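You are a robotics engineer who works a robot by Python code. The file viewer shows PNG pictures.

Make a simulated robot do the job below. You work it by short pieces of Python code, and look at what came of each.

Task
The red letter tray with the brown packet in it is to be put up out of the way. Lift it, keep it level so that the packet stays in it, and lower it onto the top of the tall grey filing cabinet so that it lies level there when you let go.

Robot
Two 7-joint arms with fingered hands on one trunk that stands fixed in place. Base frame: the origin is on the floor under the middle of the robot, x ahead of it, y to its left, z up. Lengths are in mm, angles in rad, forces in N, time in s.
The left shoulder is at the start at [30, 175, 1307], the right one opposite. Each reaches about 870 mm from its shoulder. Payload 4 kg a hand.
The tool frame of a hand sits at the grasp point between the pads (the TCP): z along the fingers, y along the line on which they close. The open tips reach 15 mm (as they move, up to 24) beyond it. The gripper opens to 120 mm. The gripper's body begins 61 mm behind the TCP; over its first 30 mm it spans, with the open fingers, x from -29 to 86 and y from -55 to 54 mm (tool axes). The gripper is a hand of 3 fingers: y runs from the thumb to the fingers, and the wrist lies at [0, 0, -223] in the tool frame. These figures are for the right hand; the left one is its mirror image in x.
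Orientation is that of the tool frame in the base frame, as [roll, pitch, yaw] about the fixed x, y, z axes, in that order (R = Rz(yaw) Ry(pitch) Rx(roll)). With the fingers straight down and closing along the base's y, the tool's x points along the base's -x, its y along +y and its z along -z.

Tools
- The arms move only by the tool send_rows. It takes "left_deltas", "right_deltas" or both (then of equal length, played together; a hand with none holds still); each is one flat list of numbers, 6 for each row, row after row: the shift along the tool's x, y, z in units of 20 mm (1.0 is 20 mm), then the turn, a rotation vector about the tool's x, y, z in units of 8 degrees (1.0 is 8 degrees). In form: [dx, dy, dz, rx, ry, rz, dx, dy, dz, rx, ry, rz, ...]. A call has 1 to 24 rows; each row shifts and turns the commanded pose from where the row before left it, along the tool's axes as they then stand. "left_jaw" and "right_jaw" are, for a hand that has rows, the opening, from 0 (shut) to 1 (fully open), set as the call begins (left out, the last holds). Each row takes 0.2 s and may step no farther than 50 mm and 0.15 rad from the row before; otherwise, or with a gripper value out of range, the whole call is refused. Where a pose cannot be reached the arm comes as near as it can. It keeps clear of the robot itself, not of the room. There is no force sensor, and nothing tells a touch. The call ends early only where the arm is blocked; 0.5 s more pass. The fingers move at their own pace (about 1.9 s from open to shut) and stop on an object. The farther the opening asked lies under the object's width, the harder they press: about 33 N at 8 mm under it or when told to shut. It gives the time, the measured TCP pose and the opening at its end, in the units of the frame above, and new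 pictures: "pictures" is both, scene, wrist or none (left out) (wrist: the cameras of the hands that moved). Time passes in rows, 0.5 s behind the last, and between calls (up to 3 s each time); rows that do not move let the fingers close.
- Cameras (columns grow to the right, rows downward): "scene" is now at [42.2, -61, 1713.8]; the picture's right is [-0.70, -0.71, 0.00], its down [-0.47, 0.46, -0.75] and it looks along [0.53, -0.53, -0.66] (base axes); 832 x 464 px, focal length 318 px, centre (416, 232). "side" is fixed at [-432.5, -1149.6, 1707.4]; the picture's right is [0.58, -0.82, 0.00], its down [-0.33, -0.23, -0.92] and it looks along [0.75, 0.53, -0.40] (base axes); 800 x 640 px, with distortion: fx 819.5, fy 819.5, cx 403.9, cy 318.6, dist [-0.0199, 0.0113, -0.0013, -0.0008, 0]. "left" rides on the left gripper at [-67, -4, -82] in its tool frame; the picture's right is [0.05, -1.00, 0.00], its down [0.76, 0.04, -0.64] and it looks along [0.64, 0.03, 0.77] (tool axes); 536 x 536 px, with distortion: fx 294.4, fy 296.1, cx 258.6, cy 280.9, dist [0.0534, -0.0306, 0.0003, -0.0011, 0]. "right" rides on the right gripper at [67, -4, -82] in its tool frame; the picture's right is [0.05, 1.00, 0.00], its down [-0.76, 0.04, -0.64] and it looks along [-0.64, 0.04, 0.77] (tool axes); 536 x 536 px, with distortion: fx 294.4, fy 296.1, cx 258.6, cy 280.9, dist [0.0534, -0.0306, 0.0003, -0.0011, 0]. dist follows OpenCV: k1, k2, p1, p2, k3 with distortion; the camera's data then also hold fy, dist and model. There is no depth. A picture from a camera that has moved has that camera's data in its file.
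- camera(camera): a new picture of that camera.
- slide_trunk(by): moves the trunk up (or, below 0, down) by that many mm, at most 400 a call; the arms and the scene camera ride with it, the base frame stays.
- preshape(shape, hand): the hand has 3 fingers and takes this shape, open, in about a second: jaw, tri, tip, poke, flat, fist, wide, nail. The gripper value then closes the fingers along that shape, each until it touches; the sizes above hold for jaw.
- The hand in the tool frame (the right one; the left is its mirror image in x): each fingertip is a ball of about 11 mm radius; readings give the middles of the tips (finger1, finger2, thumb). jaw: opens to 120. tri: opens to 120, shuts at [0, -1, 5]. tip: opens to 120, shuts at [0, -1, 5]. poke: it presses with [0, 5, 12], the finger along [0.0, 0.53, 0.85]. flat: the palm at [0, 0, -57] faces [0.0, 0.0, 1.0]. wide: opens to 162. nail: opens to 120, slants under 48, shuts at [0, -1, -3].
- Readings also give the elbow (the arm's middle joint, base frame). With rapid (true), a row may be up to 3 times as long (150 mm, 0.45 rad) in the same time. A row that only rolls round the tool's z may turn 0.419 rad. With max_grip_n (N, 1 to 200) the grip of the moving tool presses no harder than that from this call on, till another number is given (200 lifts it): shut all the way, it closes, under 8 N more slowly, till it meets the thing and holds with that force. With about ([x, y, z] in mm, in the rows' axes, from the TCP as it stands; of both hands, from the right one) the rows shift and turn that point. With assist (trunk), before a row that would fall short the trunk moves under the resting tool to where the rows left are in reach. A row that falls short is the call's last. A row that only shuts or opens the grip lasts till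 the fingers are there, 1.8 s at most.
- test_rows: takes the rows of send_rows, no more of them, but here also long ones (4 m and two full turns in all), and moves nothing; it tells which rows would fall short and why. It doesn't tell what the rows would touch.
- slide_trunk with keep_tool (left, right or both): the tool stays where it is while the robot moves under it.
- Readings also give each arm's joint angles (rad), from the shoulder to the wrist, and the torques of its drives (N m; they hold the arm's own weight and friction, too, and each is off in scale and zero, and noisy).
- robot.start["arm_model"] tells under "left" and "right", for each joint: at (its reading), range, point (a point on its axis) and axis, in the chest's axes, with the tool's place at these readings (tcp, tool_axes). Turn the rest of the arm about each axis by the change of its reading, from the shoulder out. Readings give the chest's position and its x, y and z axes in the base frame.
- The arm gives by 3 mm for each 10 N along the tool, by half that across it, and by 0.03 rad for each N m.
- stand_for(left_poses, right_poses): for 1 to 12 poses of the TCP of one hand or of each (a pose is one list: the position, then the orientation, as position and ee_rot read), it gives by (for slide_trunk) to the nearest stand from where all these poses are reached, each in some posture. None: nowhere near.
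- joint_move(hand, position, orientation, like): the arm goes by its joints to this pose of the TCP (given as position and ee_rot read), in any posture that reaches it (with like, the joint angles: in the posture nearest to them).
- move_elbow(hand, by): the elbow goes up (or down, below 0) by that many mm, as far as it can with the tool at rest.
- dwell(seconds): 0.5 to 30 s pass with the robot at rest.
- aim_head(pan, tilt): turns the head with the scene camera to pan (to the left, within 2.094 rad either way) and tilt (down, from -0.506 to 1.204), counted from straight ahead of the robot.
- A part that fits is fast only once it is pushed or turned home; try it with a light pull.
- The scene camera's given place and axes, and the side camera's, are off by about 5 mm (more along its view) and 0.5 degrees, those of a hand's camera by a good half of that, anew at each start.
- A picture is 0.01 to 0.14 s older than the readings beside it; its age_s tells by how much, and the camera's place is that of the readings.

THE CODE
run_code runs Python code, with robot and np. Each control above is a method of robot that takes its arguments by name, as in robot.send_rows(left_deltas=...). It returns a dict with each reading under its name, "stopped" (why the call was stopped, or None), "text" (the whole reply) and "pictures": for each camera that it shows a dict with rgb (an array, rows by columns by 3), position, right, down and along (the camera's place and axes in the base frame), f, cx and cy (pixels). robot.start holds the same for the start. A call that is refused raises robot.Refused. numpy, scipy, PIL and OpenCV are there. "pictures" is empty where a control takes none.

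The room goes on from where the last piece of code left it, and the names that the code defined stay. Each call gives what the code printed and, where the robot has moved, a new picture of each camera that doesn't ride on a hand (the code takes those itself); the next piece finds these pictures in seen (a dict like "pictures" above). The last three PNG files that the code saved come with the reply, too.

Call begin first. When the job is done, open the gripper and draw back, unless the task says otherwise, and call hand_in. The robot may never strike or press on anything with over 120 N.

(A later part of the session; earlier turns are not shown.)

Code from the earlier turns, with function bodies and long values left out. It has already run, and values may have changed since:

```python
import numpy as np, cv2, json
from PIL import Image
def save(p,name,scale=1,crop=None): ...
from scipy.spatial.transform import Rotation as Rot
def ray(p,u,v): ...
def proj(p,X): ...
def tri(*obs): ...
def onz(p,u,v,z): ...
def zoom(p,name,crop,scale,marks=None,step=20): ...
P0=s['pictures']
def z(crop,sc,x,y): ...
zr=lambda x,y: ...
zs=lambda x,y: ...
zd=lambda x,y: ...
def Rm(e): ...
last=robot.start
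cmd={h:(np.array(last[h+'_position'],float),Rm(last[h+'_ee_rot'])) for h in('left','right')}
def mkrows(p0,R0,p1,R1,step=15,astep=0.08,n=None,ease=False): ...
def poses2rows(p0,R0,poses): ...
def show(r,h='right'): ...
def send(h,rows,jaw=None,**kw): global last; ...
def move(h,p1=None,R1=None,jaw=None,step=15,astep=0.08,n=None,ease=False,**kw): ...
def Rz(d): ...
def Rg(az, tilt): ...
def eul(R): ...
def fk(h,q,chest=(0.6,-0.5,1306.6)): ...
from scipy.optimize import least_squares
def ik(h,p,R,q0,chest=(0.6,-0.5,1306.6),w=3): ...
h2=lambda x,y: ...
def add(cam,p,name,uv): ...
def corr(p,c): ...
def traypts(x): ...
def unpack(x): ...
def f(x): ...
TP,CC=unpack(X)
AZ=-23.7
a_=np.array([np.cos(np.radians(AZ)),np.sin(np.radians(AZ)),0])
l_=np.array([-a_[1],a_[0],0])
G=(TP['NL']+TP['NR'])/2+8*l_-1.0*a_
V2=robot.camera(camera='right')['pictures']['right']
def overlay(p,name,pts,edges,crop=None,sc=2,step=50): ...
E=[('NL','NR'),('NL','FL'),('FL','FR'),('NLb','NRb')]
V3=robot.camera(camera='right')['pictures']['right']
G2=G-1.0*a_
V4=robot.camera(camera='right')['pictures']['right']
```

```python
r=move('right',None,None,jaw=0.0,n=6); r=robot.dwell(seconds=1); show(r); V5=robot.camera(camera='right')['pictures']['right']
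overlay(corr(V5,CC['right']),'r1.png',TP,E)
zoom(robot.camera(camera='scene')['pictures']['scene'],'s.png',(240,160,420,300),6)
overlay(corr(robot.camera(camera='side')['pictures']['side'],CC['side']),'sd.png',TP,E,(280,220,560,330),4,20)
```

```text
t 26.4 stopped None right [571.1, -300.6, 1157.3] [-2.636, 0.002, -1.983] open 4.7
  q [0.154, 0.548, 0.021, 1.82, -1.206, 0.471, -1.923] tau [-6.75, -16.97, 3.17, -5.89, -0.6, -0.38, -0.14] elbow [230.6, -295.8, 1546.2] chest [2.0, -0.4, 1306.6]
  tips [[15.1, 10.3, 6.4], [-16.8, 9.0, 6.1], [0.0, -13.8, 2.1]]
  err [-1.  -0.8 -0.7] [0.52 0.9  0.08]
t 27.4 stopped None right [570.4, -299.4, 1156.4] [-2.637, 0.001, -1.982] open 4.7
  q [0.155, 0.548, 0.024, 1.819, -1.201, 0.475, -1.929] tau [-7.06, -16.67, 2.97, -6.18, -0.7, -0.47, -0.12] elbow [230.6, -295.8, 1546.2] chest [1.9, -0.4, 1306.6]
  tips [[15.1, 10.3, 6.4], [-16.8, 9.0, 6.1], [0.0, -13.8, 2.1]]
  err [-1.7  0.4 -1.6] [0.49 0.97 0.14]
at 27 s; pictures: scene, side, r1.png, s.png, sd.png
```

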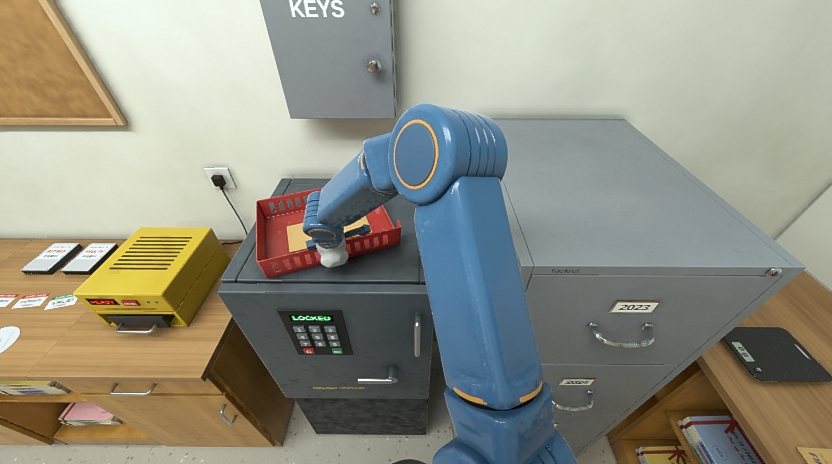

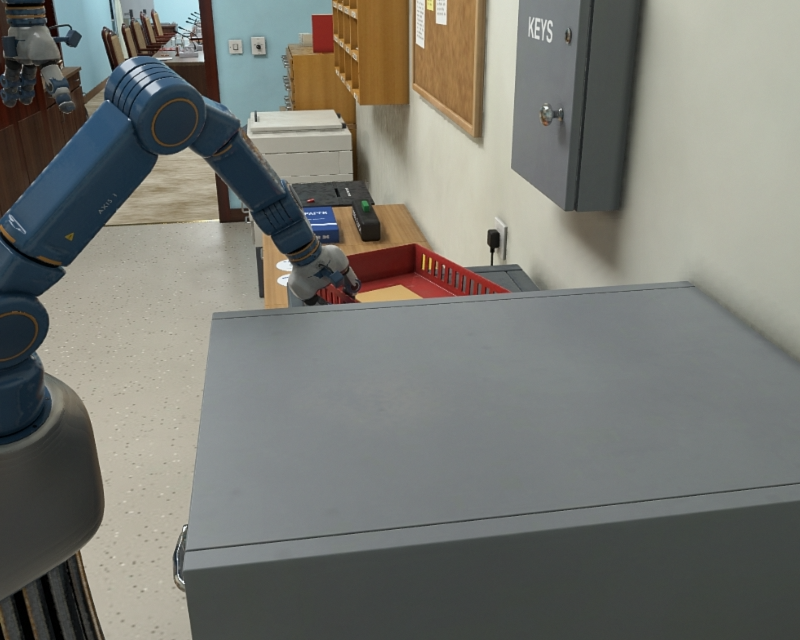

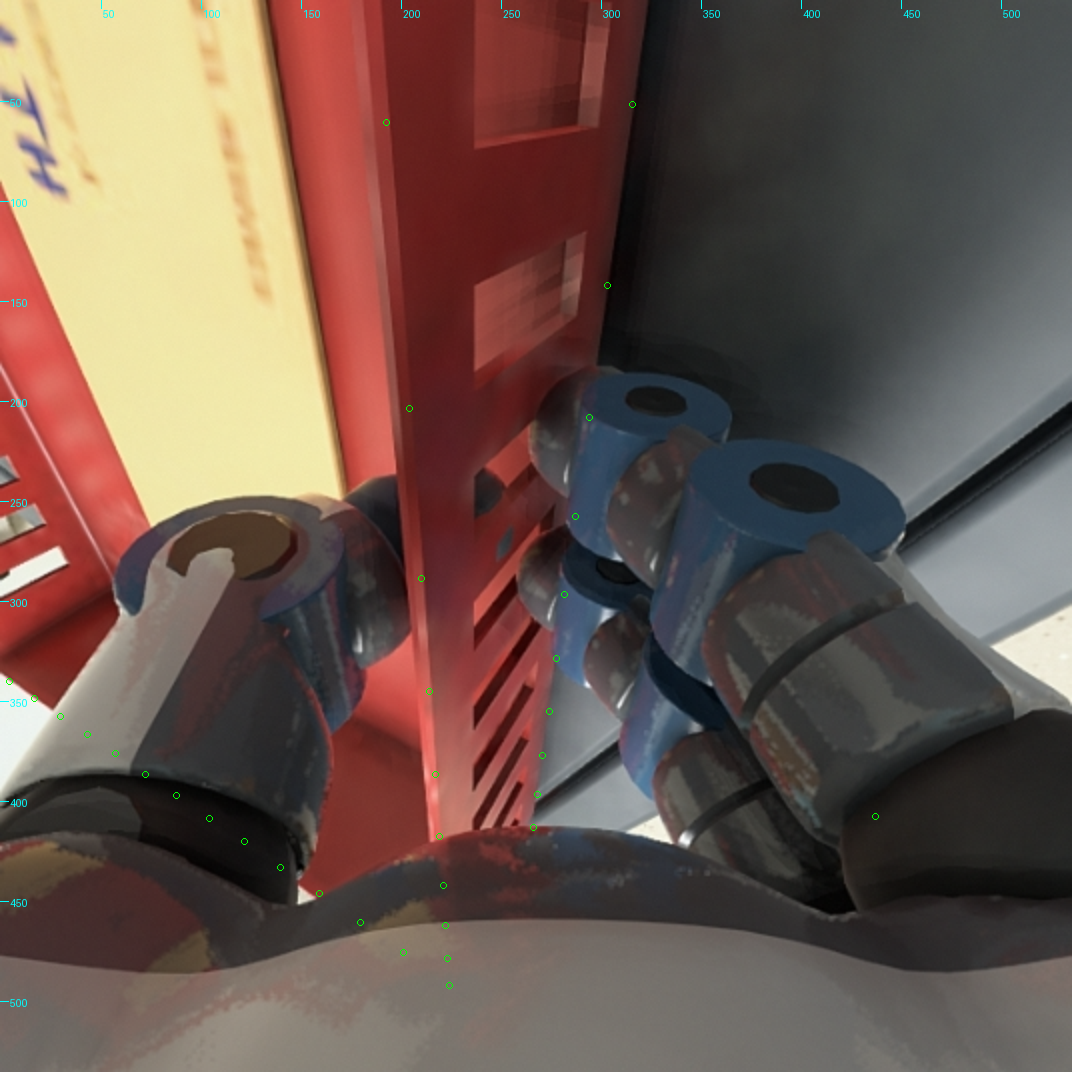

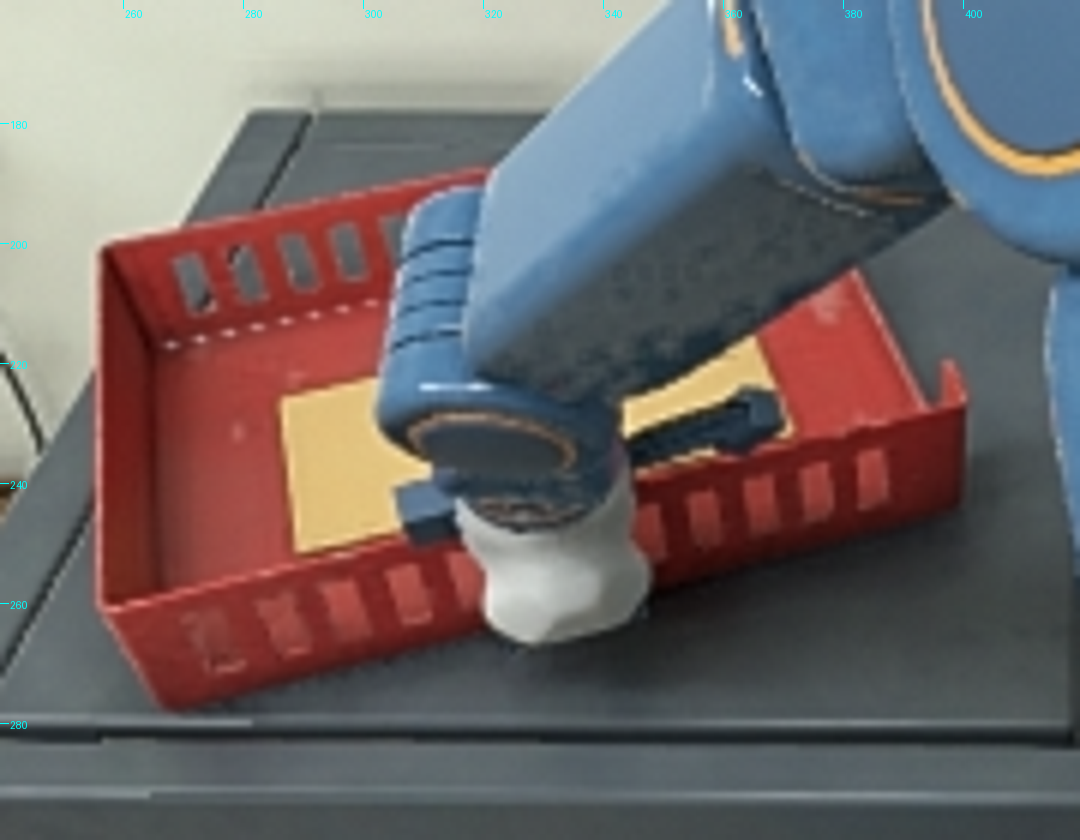

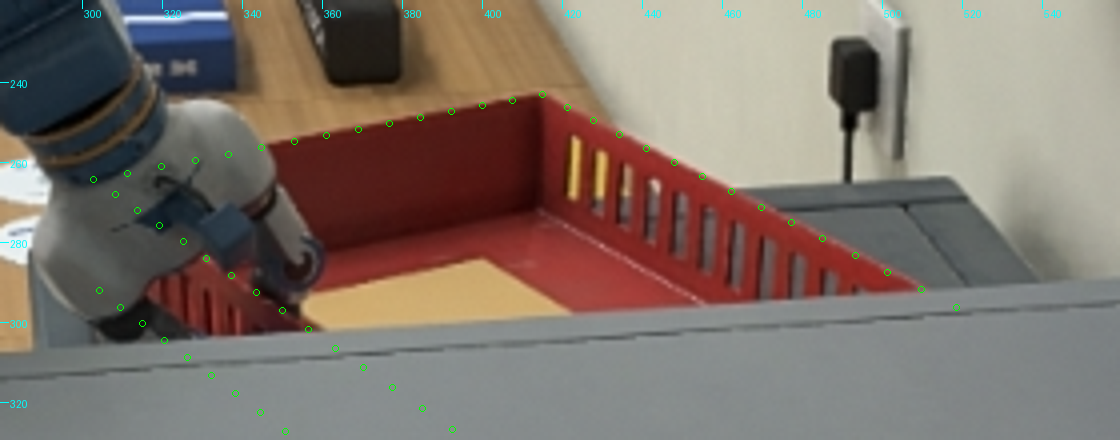

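```python
Pg=np.array(last['right_position']);Rg0=Rm(r['right_ee_rot']);Pg=np.array(r['right_position'])
TPh={k:Rg0.T@(v-Pg) for k,v in TP.items() if not k.startswith('cab')}
def held(r):
    p=np.array(r['right_position']);R=Rm(r['right_ee_rot']);return {k:p+R@v for k,v in TPh.items()}
p=cmd['right'][0]
r=move('right',p+[0,0,20],None,n=10,ease=True); r=robot.dwell(seconds=1); show(r)
V6=robot.camera(camera='right')['pictures']['right']
H=held(r)
overlay(corr(V6,CC['right']),'r1.png',H,E)
overlay(corr(robot.camera(camera='scene')['pictures']['scene'],CC['scene']),'s.png',H,E,(240,160,420,300),6,20)
overlay(corr(robot.camera(camera='side')['pictures']['side'],CC['side']),'sd.png',H,E,(280,220,560,330),4,20)
```

```text
t 29.8 stopped None right [570.5, -300.6, 1177.9] [-2.624, 0.002, -1.982] open 4.1
  q [0.155, 0.51, 0.044, 1.819, -1.168, 0.501, -1.967] tau [-7.12, -16.83, 3.15, -6.58, -0.7, -0.59, -0.12] elbow [217.6, -296.2, 1553.5] chest [2.0, -0.5, 1306.6]
  tips [[15.3, 6.6, 5.3], [-15.8, 7.2, 4.7], [0.6, -15.1, 2.8]]
  err [-1.6 -0.8 -0.1] [0.24 0.27 0.14]
t 30.8 stopped None right [570.6, -300.4, 1177.9] [-2.624, 0.002, -1.982] open 4.5
  q [0.155, 0.51, 0.044, 1.819, -1.168, 0.501, -1.967] tau [-7.08, -17.18, 3.06, -6.62, -0.75, -0.52, -0.07] elbow [217.6, -296.2, 1553.5] chest [2.0, -0.4, 1306.6]
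  tips [[14.6, 7.9, 6.0], [-15.8, 7.2, 4.7], [0.6, -15.1, 2.8]]
  err [-1.5 -0.6 -0.1] [0.24 0.27 0.14]
at 31 s; pictures: scene, side, r1.png, s.png, sd.png
```

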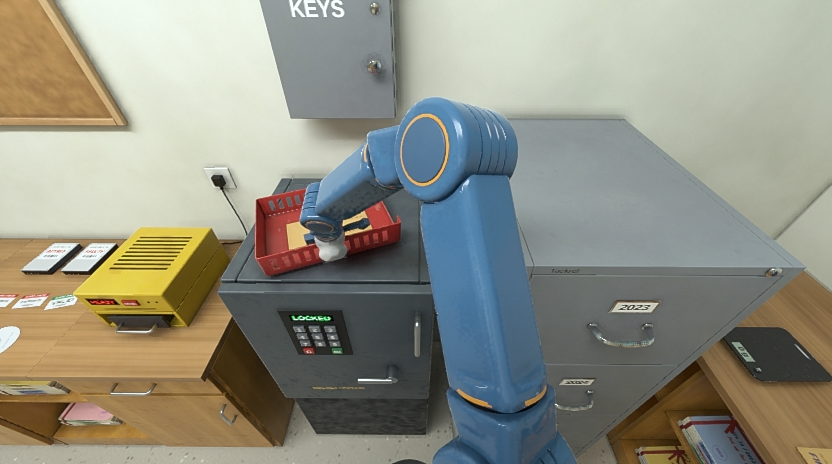

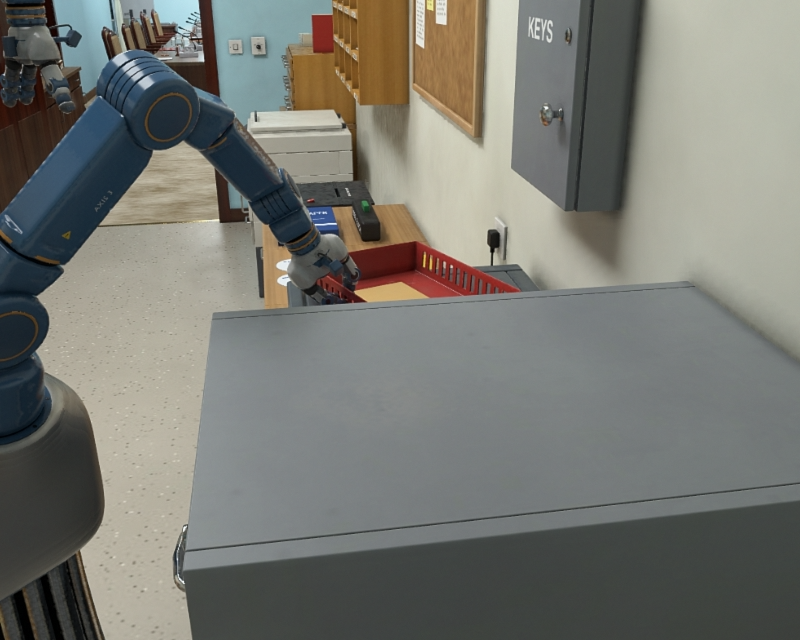

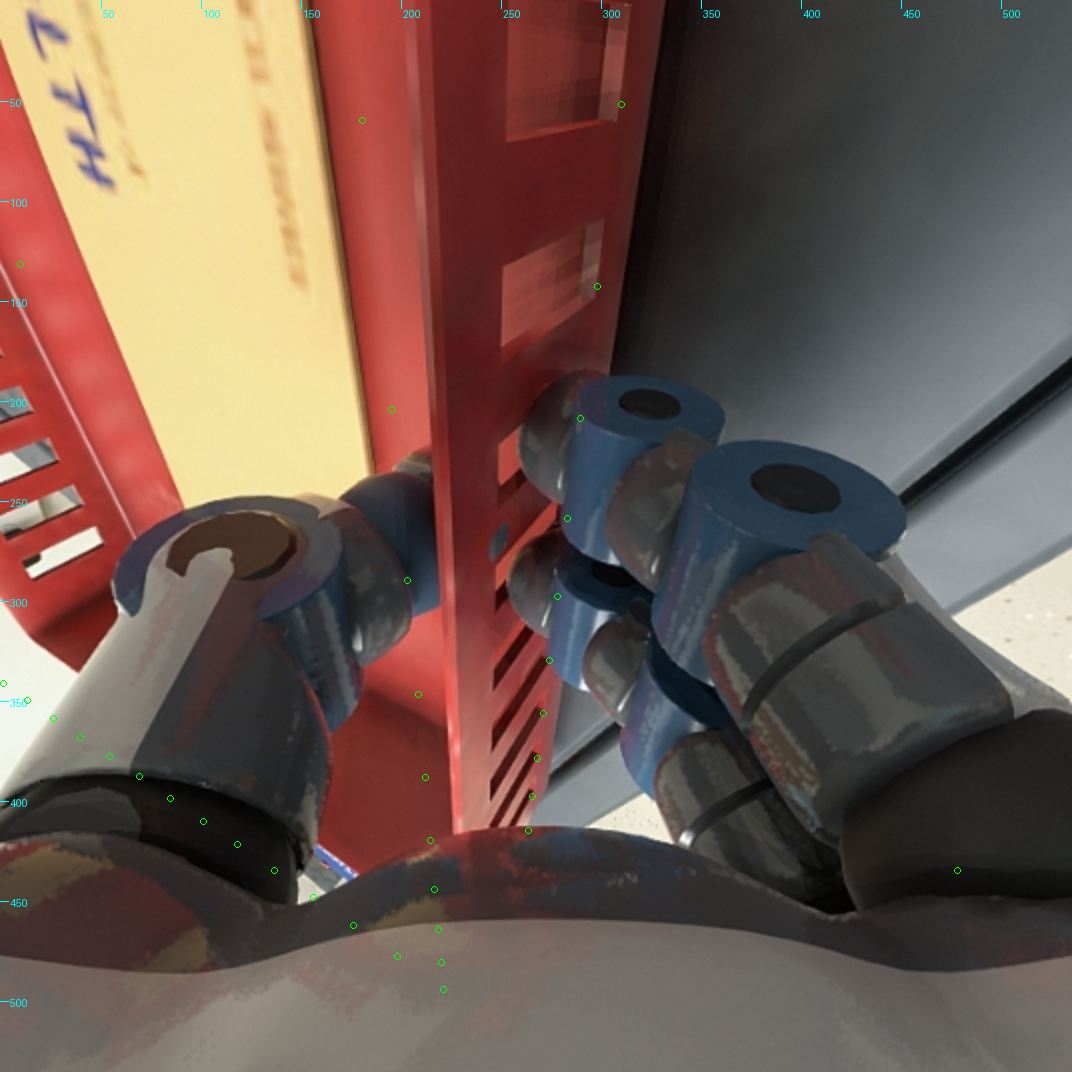

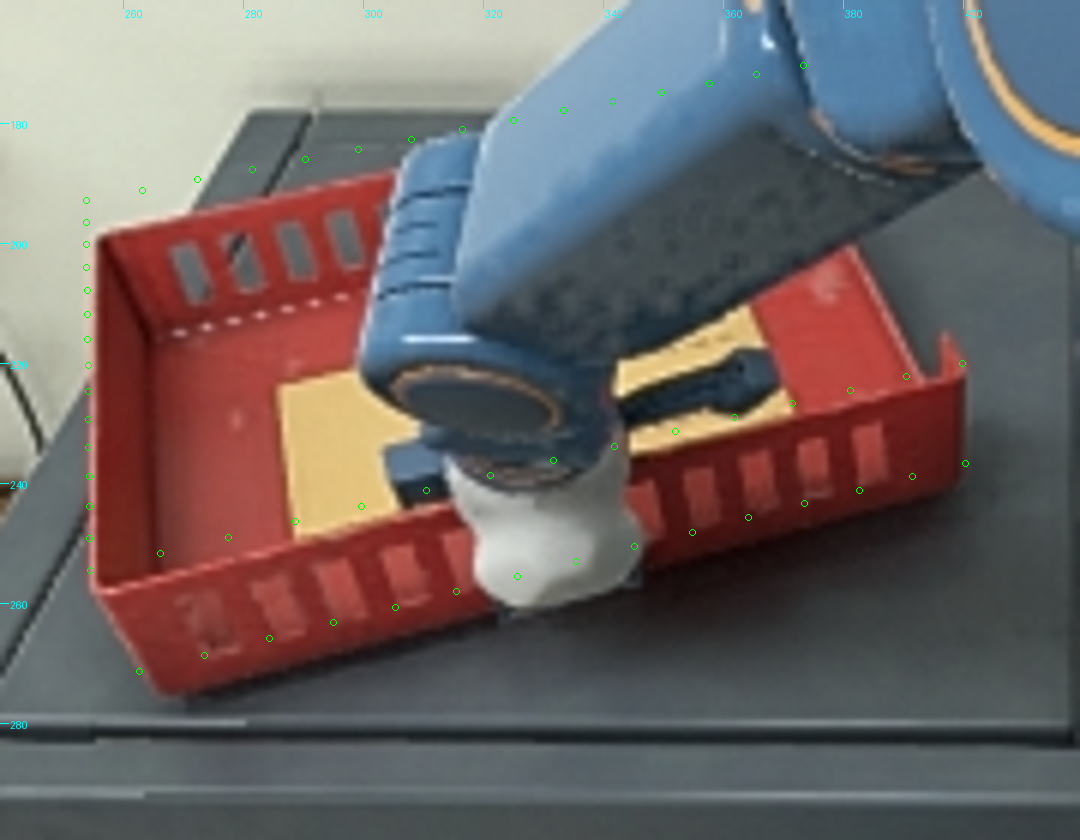

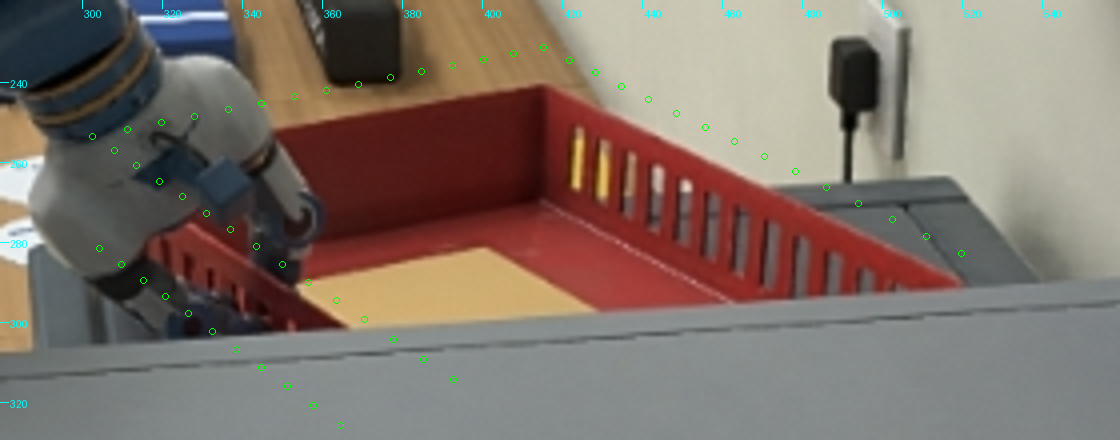

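```python
def cam(n): return robot.camera(camera=n)['pictures'][n]
def track(pa,pb,pts,win=21):
    ga=cv2.cvtColor(np.array(pa['rgb']).astype(np.uint8),cv2.COLOR_RGB2GRAY);gb=cv2.cvtColor(np.array(pb['rgb']).astype(np.uint8),cv2.COLOR_RGB2GRAY)
    q,st,er=cv2.calcOpticalFlowPyrLK(ga,gb,np.array(pts,np.float32).reshape(-1,1,2),None,winSize=(win,win),maxLevel=2)
    return (q[:,0]-np.array(pts)).round(2)
D6=cam('side');S6=cam('scene')
r=robot.dwell(seconds=4); show(r)
V7=cam('right');D7=cam('side');S7=cam('scene')
print(track(V6,V7,[(47,85),(253,70),(251,132),(20,280),(301,110)]))
print(track(D6,D7,[(416,241),(401,281),(430,262)],11))
sc=corr(S7,CC['scene']);sdc=corr(D7,CC['side'])
def fitpose(obs_,ref,x0=None):
    c=np.mean([ref[k] for k in('NLb','NRb','FLb','FRb')],0)
    def pts(x): 
        R=Rot.from_rotvec(np.radians(x[3:])).as_matrix();return {k:c+x[:3]+R@(v-c) for k,v in ref.items()}
    def f(x):
        d=pts(x);return np.concatenate([(proj(p,d[n])[0]-uv)*w for p,n,uv,w in obs_])
    s_=least_squares(f,np.zeros(6) if x0 is None else x0);return s_.x,pts(s_.x),s_.fun
ref={k:v for k,v in TP.items() if not k.startswith('cab')}
d0=lambda p,c,n,old,new:(corr(p,CC[c]),n,proj(corr(P0[c],CC[c]),TP[n])[0]+np.array(new)-np.array(old),1)
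o=[d0(S7,'scene',n,zs(*a)[1:],zs(*b)[1:]) for n,a,b in [('NL',(103,610),(96,593)),('FL',(100,246),(96,236)),('NR',(966,402),(967,375)),('NRb',(960,504),(961,481)),('NLb',(166,711),(161,697)),('p3',(278,399),(276,386))]]
o+=[d0(D7,'side',n,zd(*a)[1:],zd(*b)[1:]) for n,a,b in [('FL',(540,94),(545,85)),('p3',(484,259),(488,248))]]
x,d,res=fitpose(o,ref);print(x.round(1),res.round(1))
for k in('NLb','NRb','FLb','FRb'): print(k,(d[k]-ref[k]).round(1))
```

```text
t 34.8 stopped None right [570.6, -300.4, 1177.9] [-2.624, 0.002, -1.982] open 4.4
  q [0.155, 0.51, 0.044, 1.819, -1.168, 0.501, -1.967] tau [-6.91, -17.04, 2.87, -6.34, -0.76, -0.57, -0.06] elbow [217.6, -296.2, 1553.5] chest [2.0, -0.4, 1306.6]
  tips [[14.6, 7.9, 6.0], [-15.5, 7.6, 5.1], [0.6, -15.1, 2.8]]
  err [-1.5 -0.6 -0.1] [0.24 0.27 0.14]
[[-3.23  0.86]
 [ 0.58 -0.15]
 [ 0.69 -0.46]
 [-1.69  1.61]
 [-0.92 -0.11]]
[[-0.6  -1.27]
 [-0.01 -0.89]
 [-0.23 -0.56]]
[ 0.4 -1.7  8.7 -0.6  1.  -0.1] [ 0.1 -0.   0.2 -0.1 -0.5  0.2 -0.1 -0.1  0.2 -0.2  0.1  0.1 -0.2  0.1 -0.1 -0.1]
NLb [ 0.7 -1.7  7.4]
NRb [ 0.3 -1.4 12.9]
FLb [ 0.6 -2.   4.5]
FRb [ 0.2 -1.8 10. ]
at 35 s; pictures: scene, side
```

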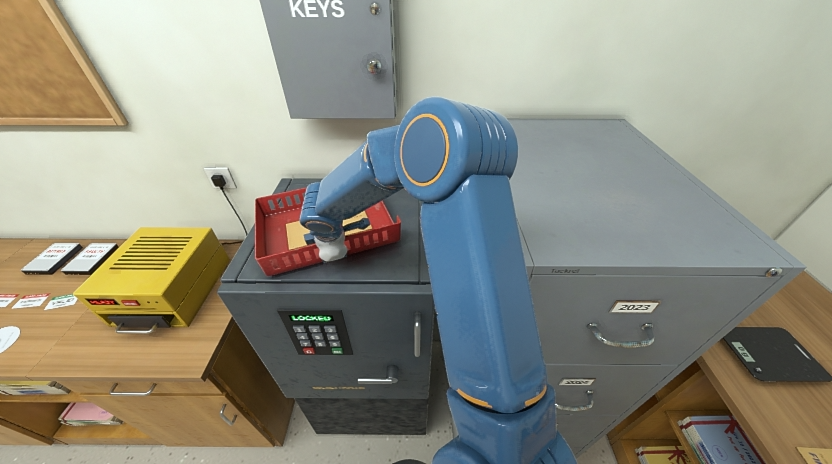

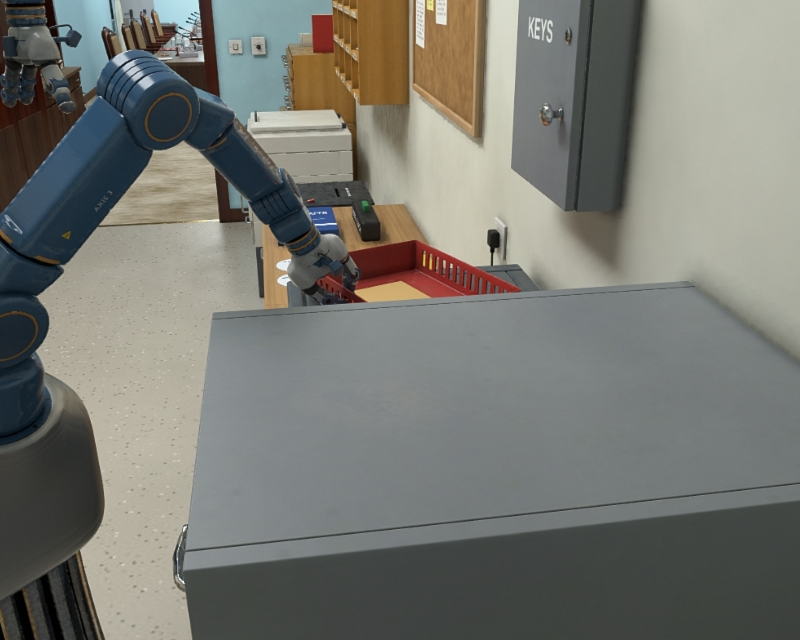

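```python
p=cmd['right'][0]
r=move('right',p+[0,0,15],None,n=8,ease=True); V8=cam('right');D8=cam('side')
PT=[(47,85),(253,70),(251,132),(20,280),(301,110)]
print(track(V7,V8,PT).ravel()); print(track(D7,D8,[(416,240),(401,280),(430,262)],11).ravel())
Va=V8
for i in range(3):
    r=robot.dwell(seconds=4); Vb=cam('right'); print(r['right_opening'],r['right_fingertips'],track(Va,Vb,PT).ravel()); Va=Vb
V9=Vb;D9=cam('side');S9=cam('scene')
H=held(r)
overlay(corr(V9,CC['right']),'r1.png',H,E)
overlay(corr(S9,CC['scene']),'s.png',H,E,(240,160,420,300),6,20)
overlay(corr(D9,CC['side']),'sd.png',H,E,(280,200,560,330),4,20)
```

```text
t 37.0 stopped None right [570.8, -299.8, 1195.1] [-2.618, 0.003, -1.983] open 4.4
  q [0.162, 0.48, 0.066, 1.812, -1.124, 0.531, -2.014] tau [-6.84, -16.2, 2.97, -6.57, -0.8, -0.6, -0.11] elbow [215.2, -297.9, 1556.6] chest [2.0, -0.4, 1306.6]
  tips [[14.7, 9.0, 5.6], [-15.9, 7.3, 6.2], [-0.1, -14.4, 3.0]]
  err [-1.3  0.   2.1] [ 0.16 -0.07  0.08]
[ -2.11  -5.47   4.72   1.04   3.59   1.    18.89 -15.3    2.93  -0.29]
[ 2.28 -8.    1.29 -8.05  4.12 33.09]
4.4 [[14.7, 9.0, 5.6], [-15.6, 7.5, 5.2], [0.4, -13.7, 1.7]] [-5.68 -1.55  8.96 -0.15  5.38  0.56  0.05  0.13  1.1   2.86]
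4.8 [[13.9, 8.6, 6.3], [-16.3, 7.5, 6.1], [0.4, -13.7, 1.7]] [ -5.81   5.16  -1.97 -22.35  -1.38  -0.76   9.89  -6.09  -4.69  10.09]
4.8 [[14.9, 8.6, 7.2], [-16.3, 7.5, 6.1], [0.4, -13.7, 1.7]] [-0.91 -0.64  1.31  9.32 -0.5  -0.39  0.08 -0.06  0.16 -4.94]
at 49 s; pictures: scene, side, r1.png, s.png, sd.png
```

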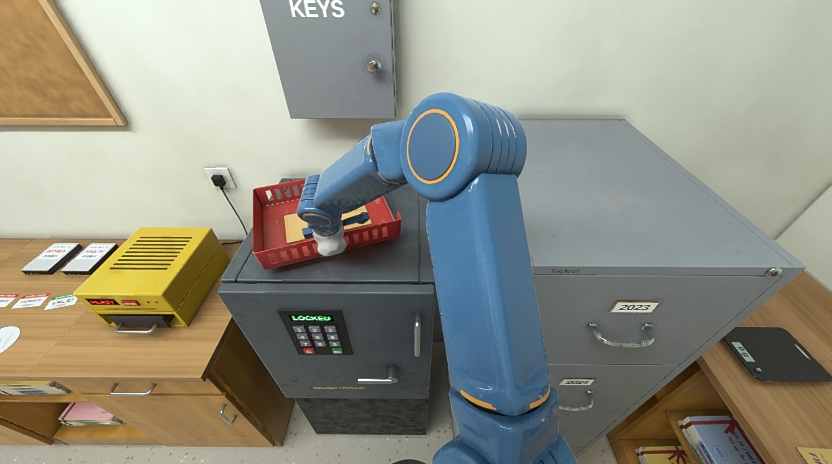

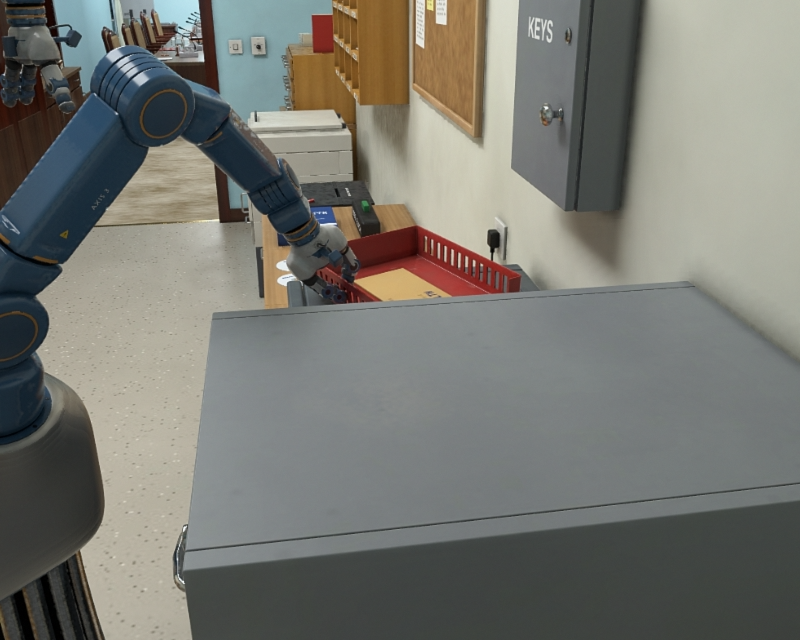

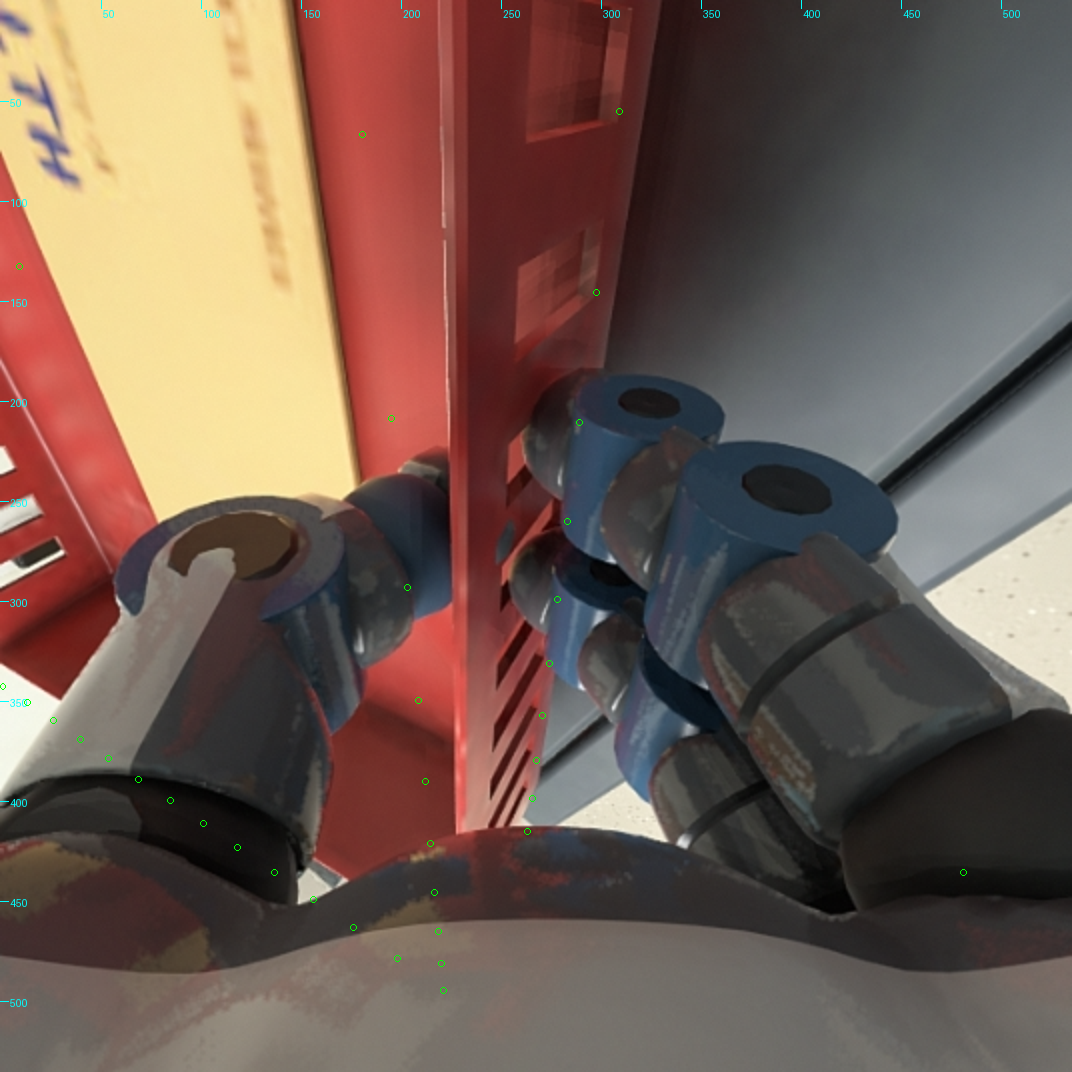

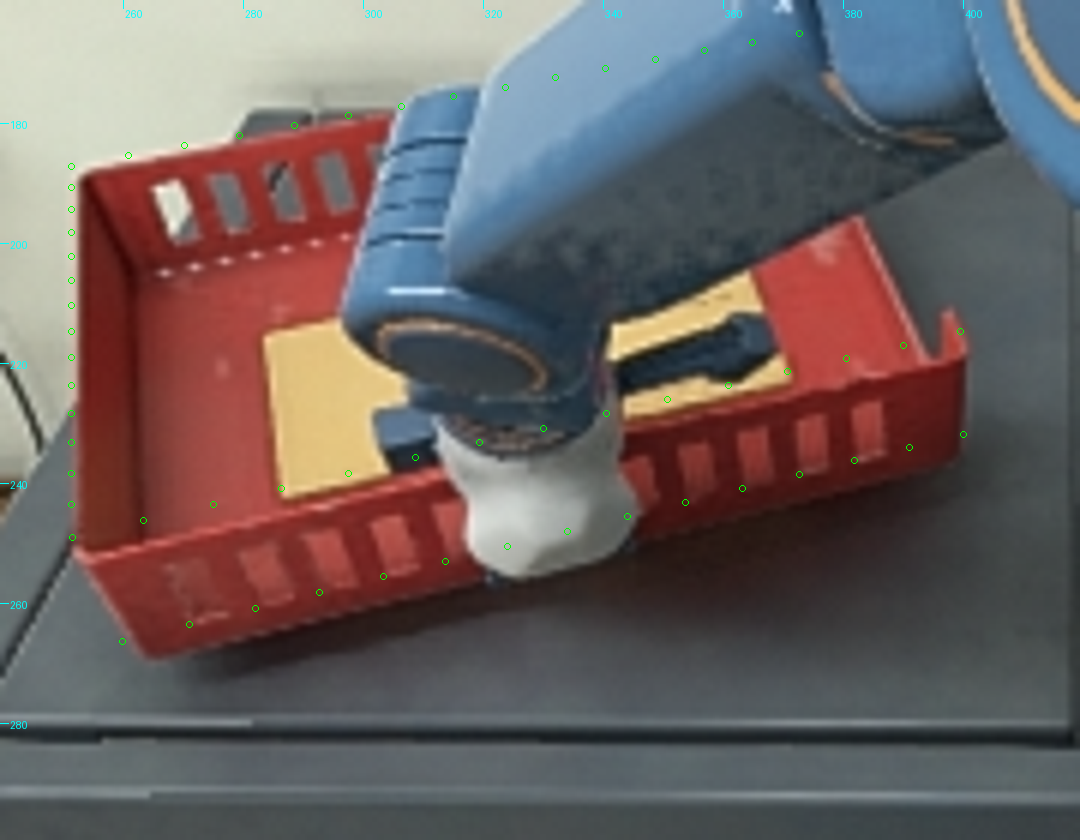

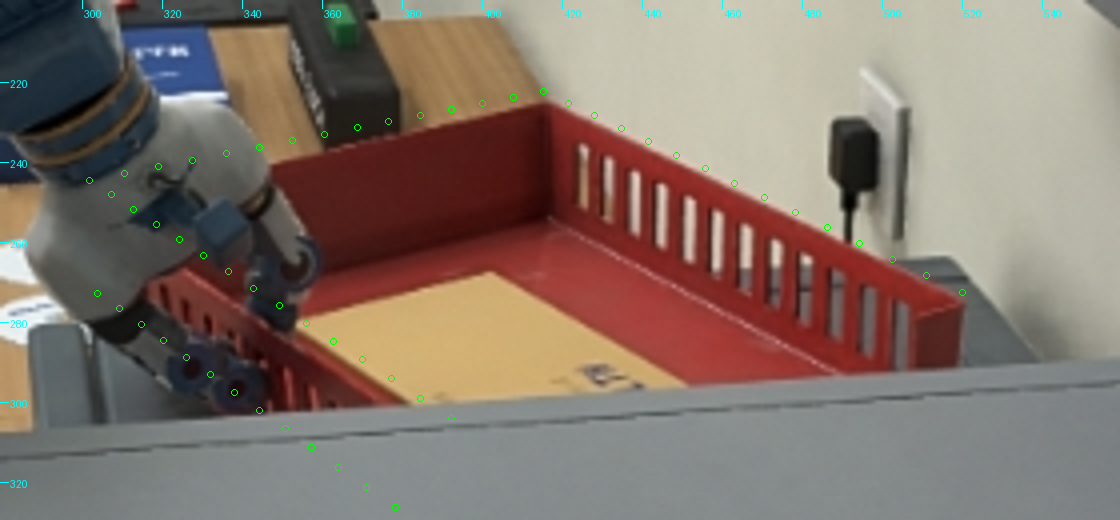

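```python
o=[d0(S9,'scene',n,zs(*a)[1:],zs(*b)[1:]) for n,a,b in [('NL',(103,610),(76,553)),('FL',(100,246),(80,177)),('NR',(966,402),(969,357)),('NRb',(960,504),(959,461)),('NLb',(166,711),(143,659)),('p3',(278,399),(263,337)),('p4',(296,554),(284,498))]]
o+=[d0(D9,'side',n,zd(*a)[1:],z((280,200),4,*b)) for n,a,b in [('FL',(540,94),(547,100)),('p3',(484,259),(491,271))]]
x,d,res=fitpose(o,ref);print(x.round(1),res.round(1))
for k in('NLb','NRb','FLb','FRb'): print(k,(d[k]-ref[k]).round(1))
print('hand rise',np.array(r['right_position'])-Pg)
def edges(V):
    im=np.array(V['rgb']).astype(float);out=[]
    for row in (30,100,170):
        g=im[row-3:row+4,:,1].mean(0); dg=np.diff(g)
        def sub(lo,hi,sg):
            i=lo+np.argmax(sg*dg[lo:hi]);w=np.clip(sg*dg[i-2:i+3],0,None);return round(float((np.arange(i-2,i+3)*w).sum()/w.sum()),1)
        pk=sub(110,195,-1); pl=sub(1,100,1)
        rr=np.diff(im[row-3:row+4,:,0].mean(0)); i=int(pk)+15+np.argmin(rr[int(pk)+15:245])
        out.append((pl,pk,int(i)))
    return out
for V in (V5,V6,V7,V8,V9): print(edges(V))
p=cmd['right'][0].copy()
for i in range(2):
    r=send('right',mkrows(*cmd['right'],p-25*a_+[0,0,10],cmd['right'][1],n=8,ease=True))
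    r=send('right',mkrows(*cmd['right'],p,cmd['right'][1],n=8,ease=True))
    V=cam('right');print(r['time'],r['right_opening'],edges(V))
r=robot.dwell(seconds=6);V10=cam('right');print(r['time'],r['right_opening'],edges(V10))
overlay(corr(V10,CC['right']),'r1.png',held(r),E)
```

```text
[-0.5 -2.3 33.1 -0.8 -2.3 -0.9] [ 0.4  0.3  0.1 -0.6 -0.1  0.1  0.2 -0.1  0.  -0.3 -0.  -0.3 -0.8 -0.2 -0.3  0.6 -0.1  0.1]
NLb [ 2.6 -1.7 28.4]
NRb [-2.   0.4 27.4]
FLb [ 0.9 -5.  38.8]
FRb [-3.7 -2.9 37.7]
hand rise [ 0.4 -0.3 38.7]
[(25.9, 136.4, 183), (3.2, 147.6, 197), (33.4, 159.4, 196)]
[(2.8, 156.6, 208), (29.2, 166.4, 212), (57.4, 176.2, 211)]
[(18.7, 154.4, 217), (25.5, 164.2, 213), (54.1, 172.8, 217)]
[(32.6, 152.6, 216), (24.9, 165.4, 218), (53.5, 175.1, 217)]
[(37.0, 148.6, 233), (9.3, 155.7, 221), (38.8, 166.9, 223)]
52.7 4.9 [(17.8, 148.7, 235), (8.9, 155.7, 223), (39.1, 166.8, 225)]
56.5 4.8 [(18.7, 146.7, 231), (9.3, 159.4, 225), (39.2, 169.1, 226)]
62.5 4.9 [(18.3, 149.6, 229), (9.3, 159.3, 236), (39.6, 167.9, 226)]
at 63 s; pictures: scene, side, r1.png
```

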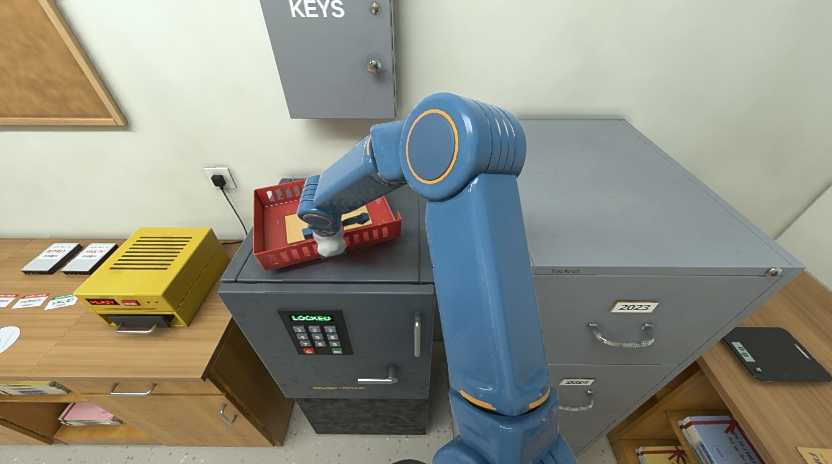

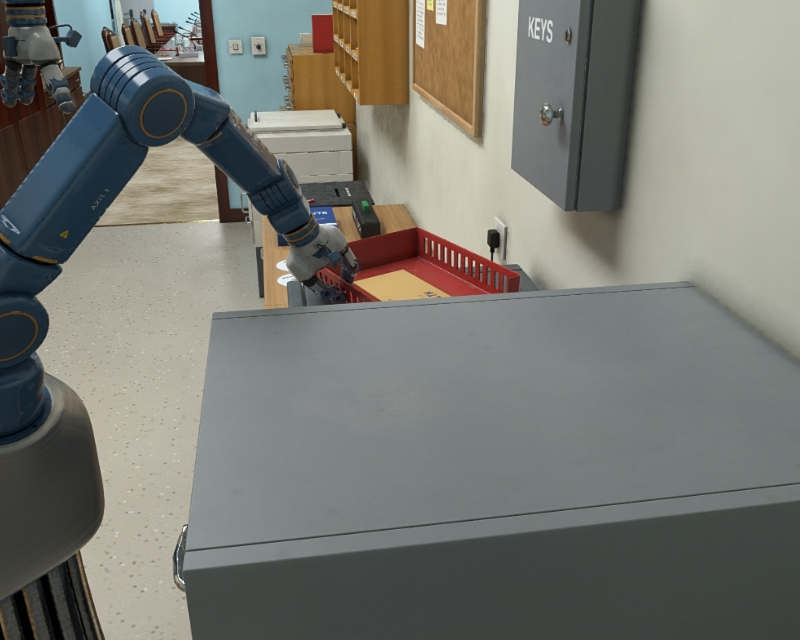

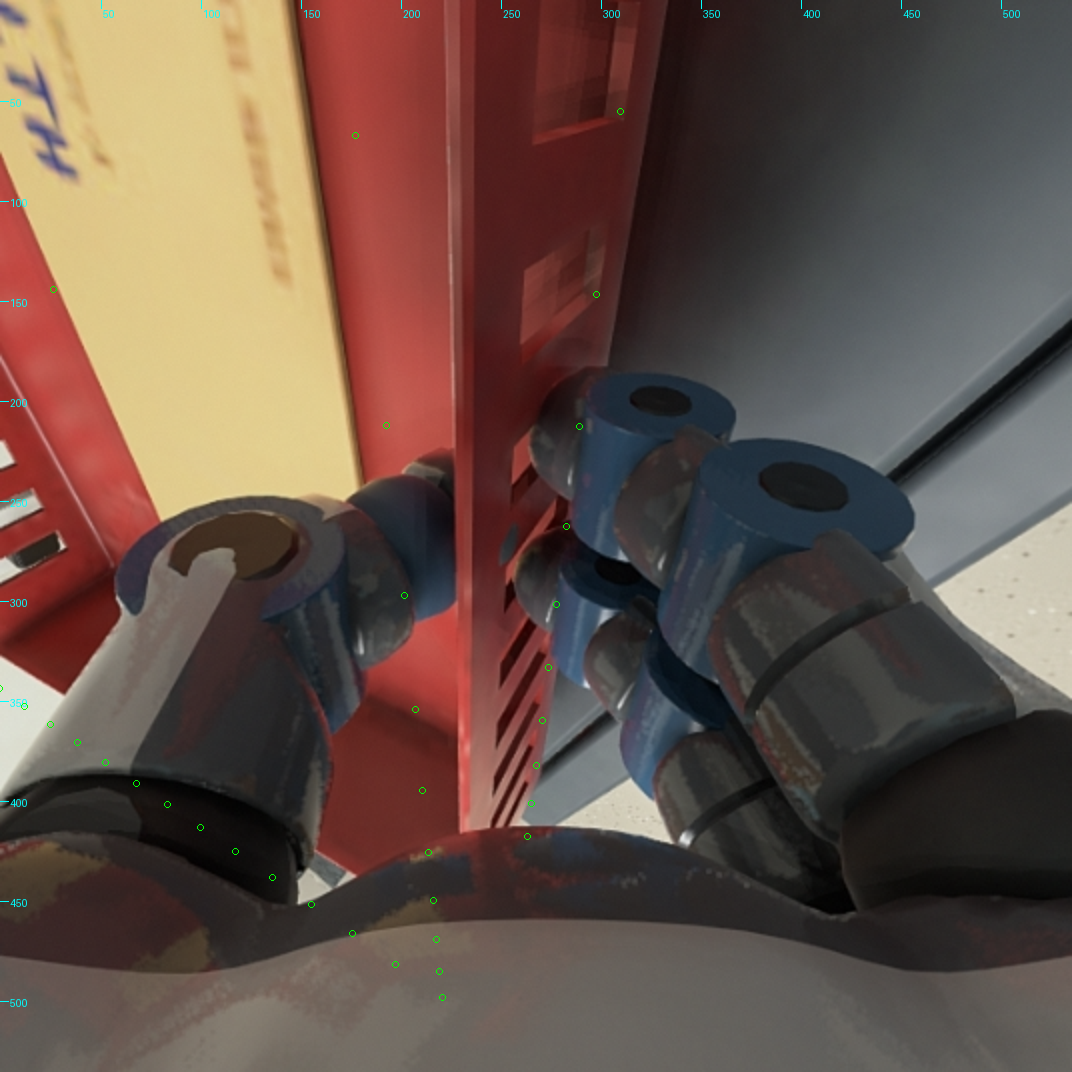

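```python
# features of the tray in 3D from the resting view V4, for measuring the tray in the hand
V4c=corr(V4,CC['right'])
def onplane(p,uv,P,n):
    o,d=ray(p,*uv);return o+d*((P-o)@n)/(d@n)
def feat(V,uv): return np.array(uv)/2-.5
Pn=TP['NL']-2.5*a_;Pf=TP['FL']
F3=np.array([onplane(V4c,h2(470,145),Pn,a_),onplane(V4c,h2(594,124),Pn,a_),onplane(V4c,h2(470,280),Pn,a_),onplane(V4c,h2(582,229),Pn,a_),onplane(V4c,h2(72,195),TP['p1'],np.array([0,0,1.])),onplane(V4c,h2(268,298),TP['p1'],np.array([0,0,1.])),onplane(V4c,h2(50,521),Pf,a_)])
print((F3-TP['NLb'])@np.c_[a_,l_,[0,0,1]])
r=move('right',None,Rg(AZ,28),n=5,ease=True)
V11=cam('right');D11=cam('side');r11=r
p=cmd['right'][0].copy()
for i in range(3):
    r=send('right',np.r_[mkrows(*cmd['right'],p+[0,0,30],cmd['right'][1],n=5,ease=True)])
    r=send('right',mkrows(*cmd['right'],p,cmd['right'][1],n=5,ease=True))
    V=cam('right');print(r['time'],r['right_opening'],r['right_fingertips'],edges(V))
r=robot.dwell(seconds=10);V12=cam('right');D12=cam('side');show(r);print(edges(V12))
def strip(Vs,name,crop,sc):
    ims=[Image.fromarray(np.array(V['rgb']).astype(np.uint8)).crop(crop) for V in Vs]
    w,h=ims[0].size;im=Image.new('RGB',(w*len(ims),h))
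    for i,x in enumerate(ims): im.paste(x,(i*w,0))
    im.resize((int(im.width*sc),int(im.height*sc)),Image.BICUBIC).save(name)
strip([V9,V11,V12],'a.png',(180,0,340,340),3)
strip([D11,D12],'b.png',(290,200,530,320),3)
```

```text
[[  -2.5        -213.78631853   44.61476074]
 [  -2.5        -214.25876622   16.26384114]
 [  -2.5        -202.34930981   44.78226764]
 [  -2.5        -202.93780217   16.59236454]
 [ 147.57170376 -186.90671414    0.49266273]
 [  82.62860837 -174.31708695    0.49266273]
 [ 247.71084672  -48.59194206    8.57869799]]
t 64.0 stopped None right [570.7, -298.6, 1194.3] [-2.658, 0.003, -1.98] open 4.8
  q [0.185, 0.49, 0.098, 1.778, -1.049, 0.571, -2.094] tau [-7.15, -17.1, 3.31, -6.4, -0.82, -0.73, -0.08] elbow [218.2, -300.5, 1556.3] chest [2.1, -0.4, 1306.6]
  tips [[16.0, 9.4, 6.2], [-15.3, 9.1, 6.1], [0.3, -12.5, 1.4]]
  err [-1.4  1.2  1.3] [0.27 0.2  0.25]
67.2 4.8 [[16.0, 9.4, 6.2], [-15.3, 9.1, 6.1], [0.3, -12.5, 1.4]] [(17.2, 145.7, 230), (8.4, 159.3, 225), (38.9, 169.2, 226)]
69.9 5.4 [[16.1, 10.2, 7.0], [-15.3, 9.1, 6.1], [0.3, -12.5, 1.4]] [(15.9, 148.4, 225), (6.8, 155.6, 226), (37.6, 166.8, 227)]
72.6 5.3 [[14.9, 9.5, 7.0], [-15.9, 9.2, 5.2], [0.3, -12.5, 1.4]] [(20.9, 148.8, 234), (10.9, 158.7, 228), (40.1, 168.9, 229)]
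t 82.6 stopped None right [571.1, -299.1, 1192.7] [-2.657, 0.001, -1.983] open 5.3
  q [0.183, 0.492, 0.094, 1.777, -1.049, 0.567, -2.094] tau [-7.14, -16.81, 3.25, -6.61, -0.77, -0.7, -0.1] elbow [216.4, -300.9, 1554.3] chest [2.0, -0.4, 1306.6]
  tips [[15.6, 9.5, 7.4], [-15.9, 9.2, 5.2], [0.3, -12.5, 1.4]]
  err [-1.   0.7 -0.3] [0.15 0.19 0.08]
[(18.9, 150.6, 233), (9.1, 160.4, 228), (38.9, 170.2, 228)]
at 83 s; pictures: scene, side, a.png, b.png
```

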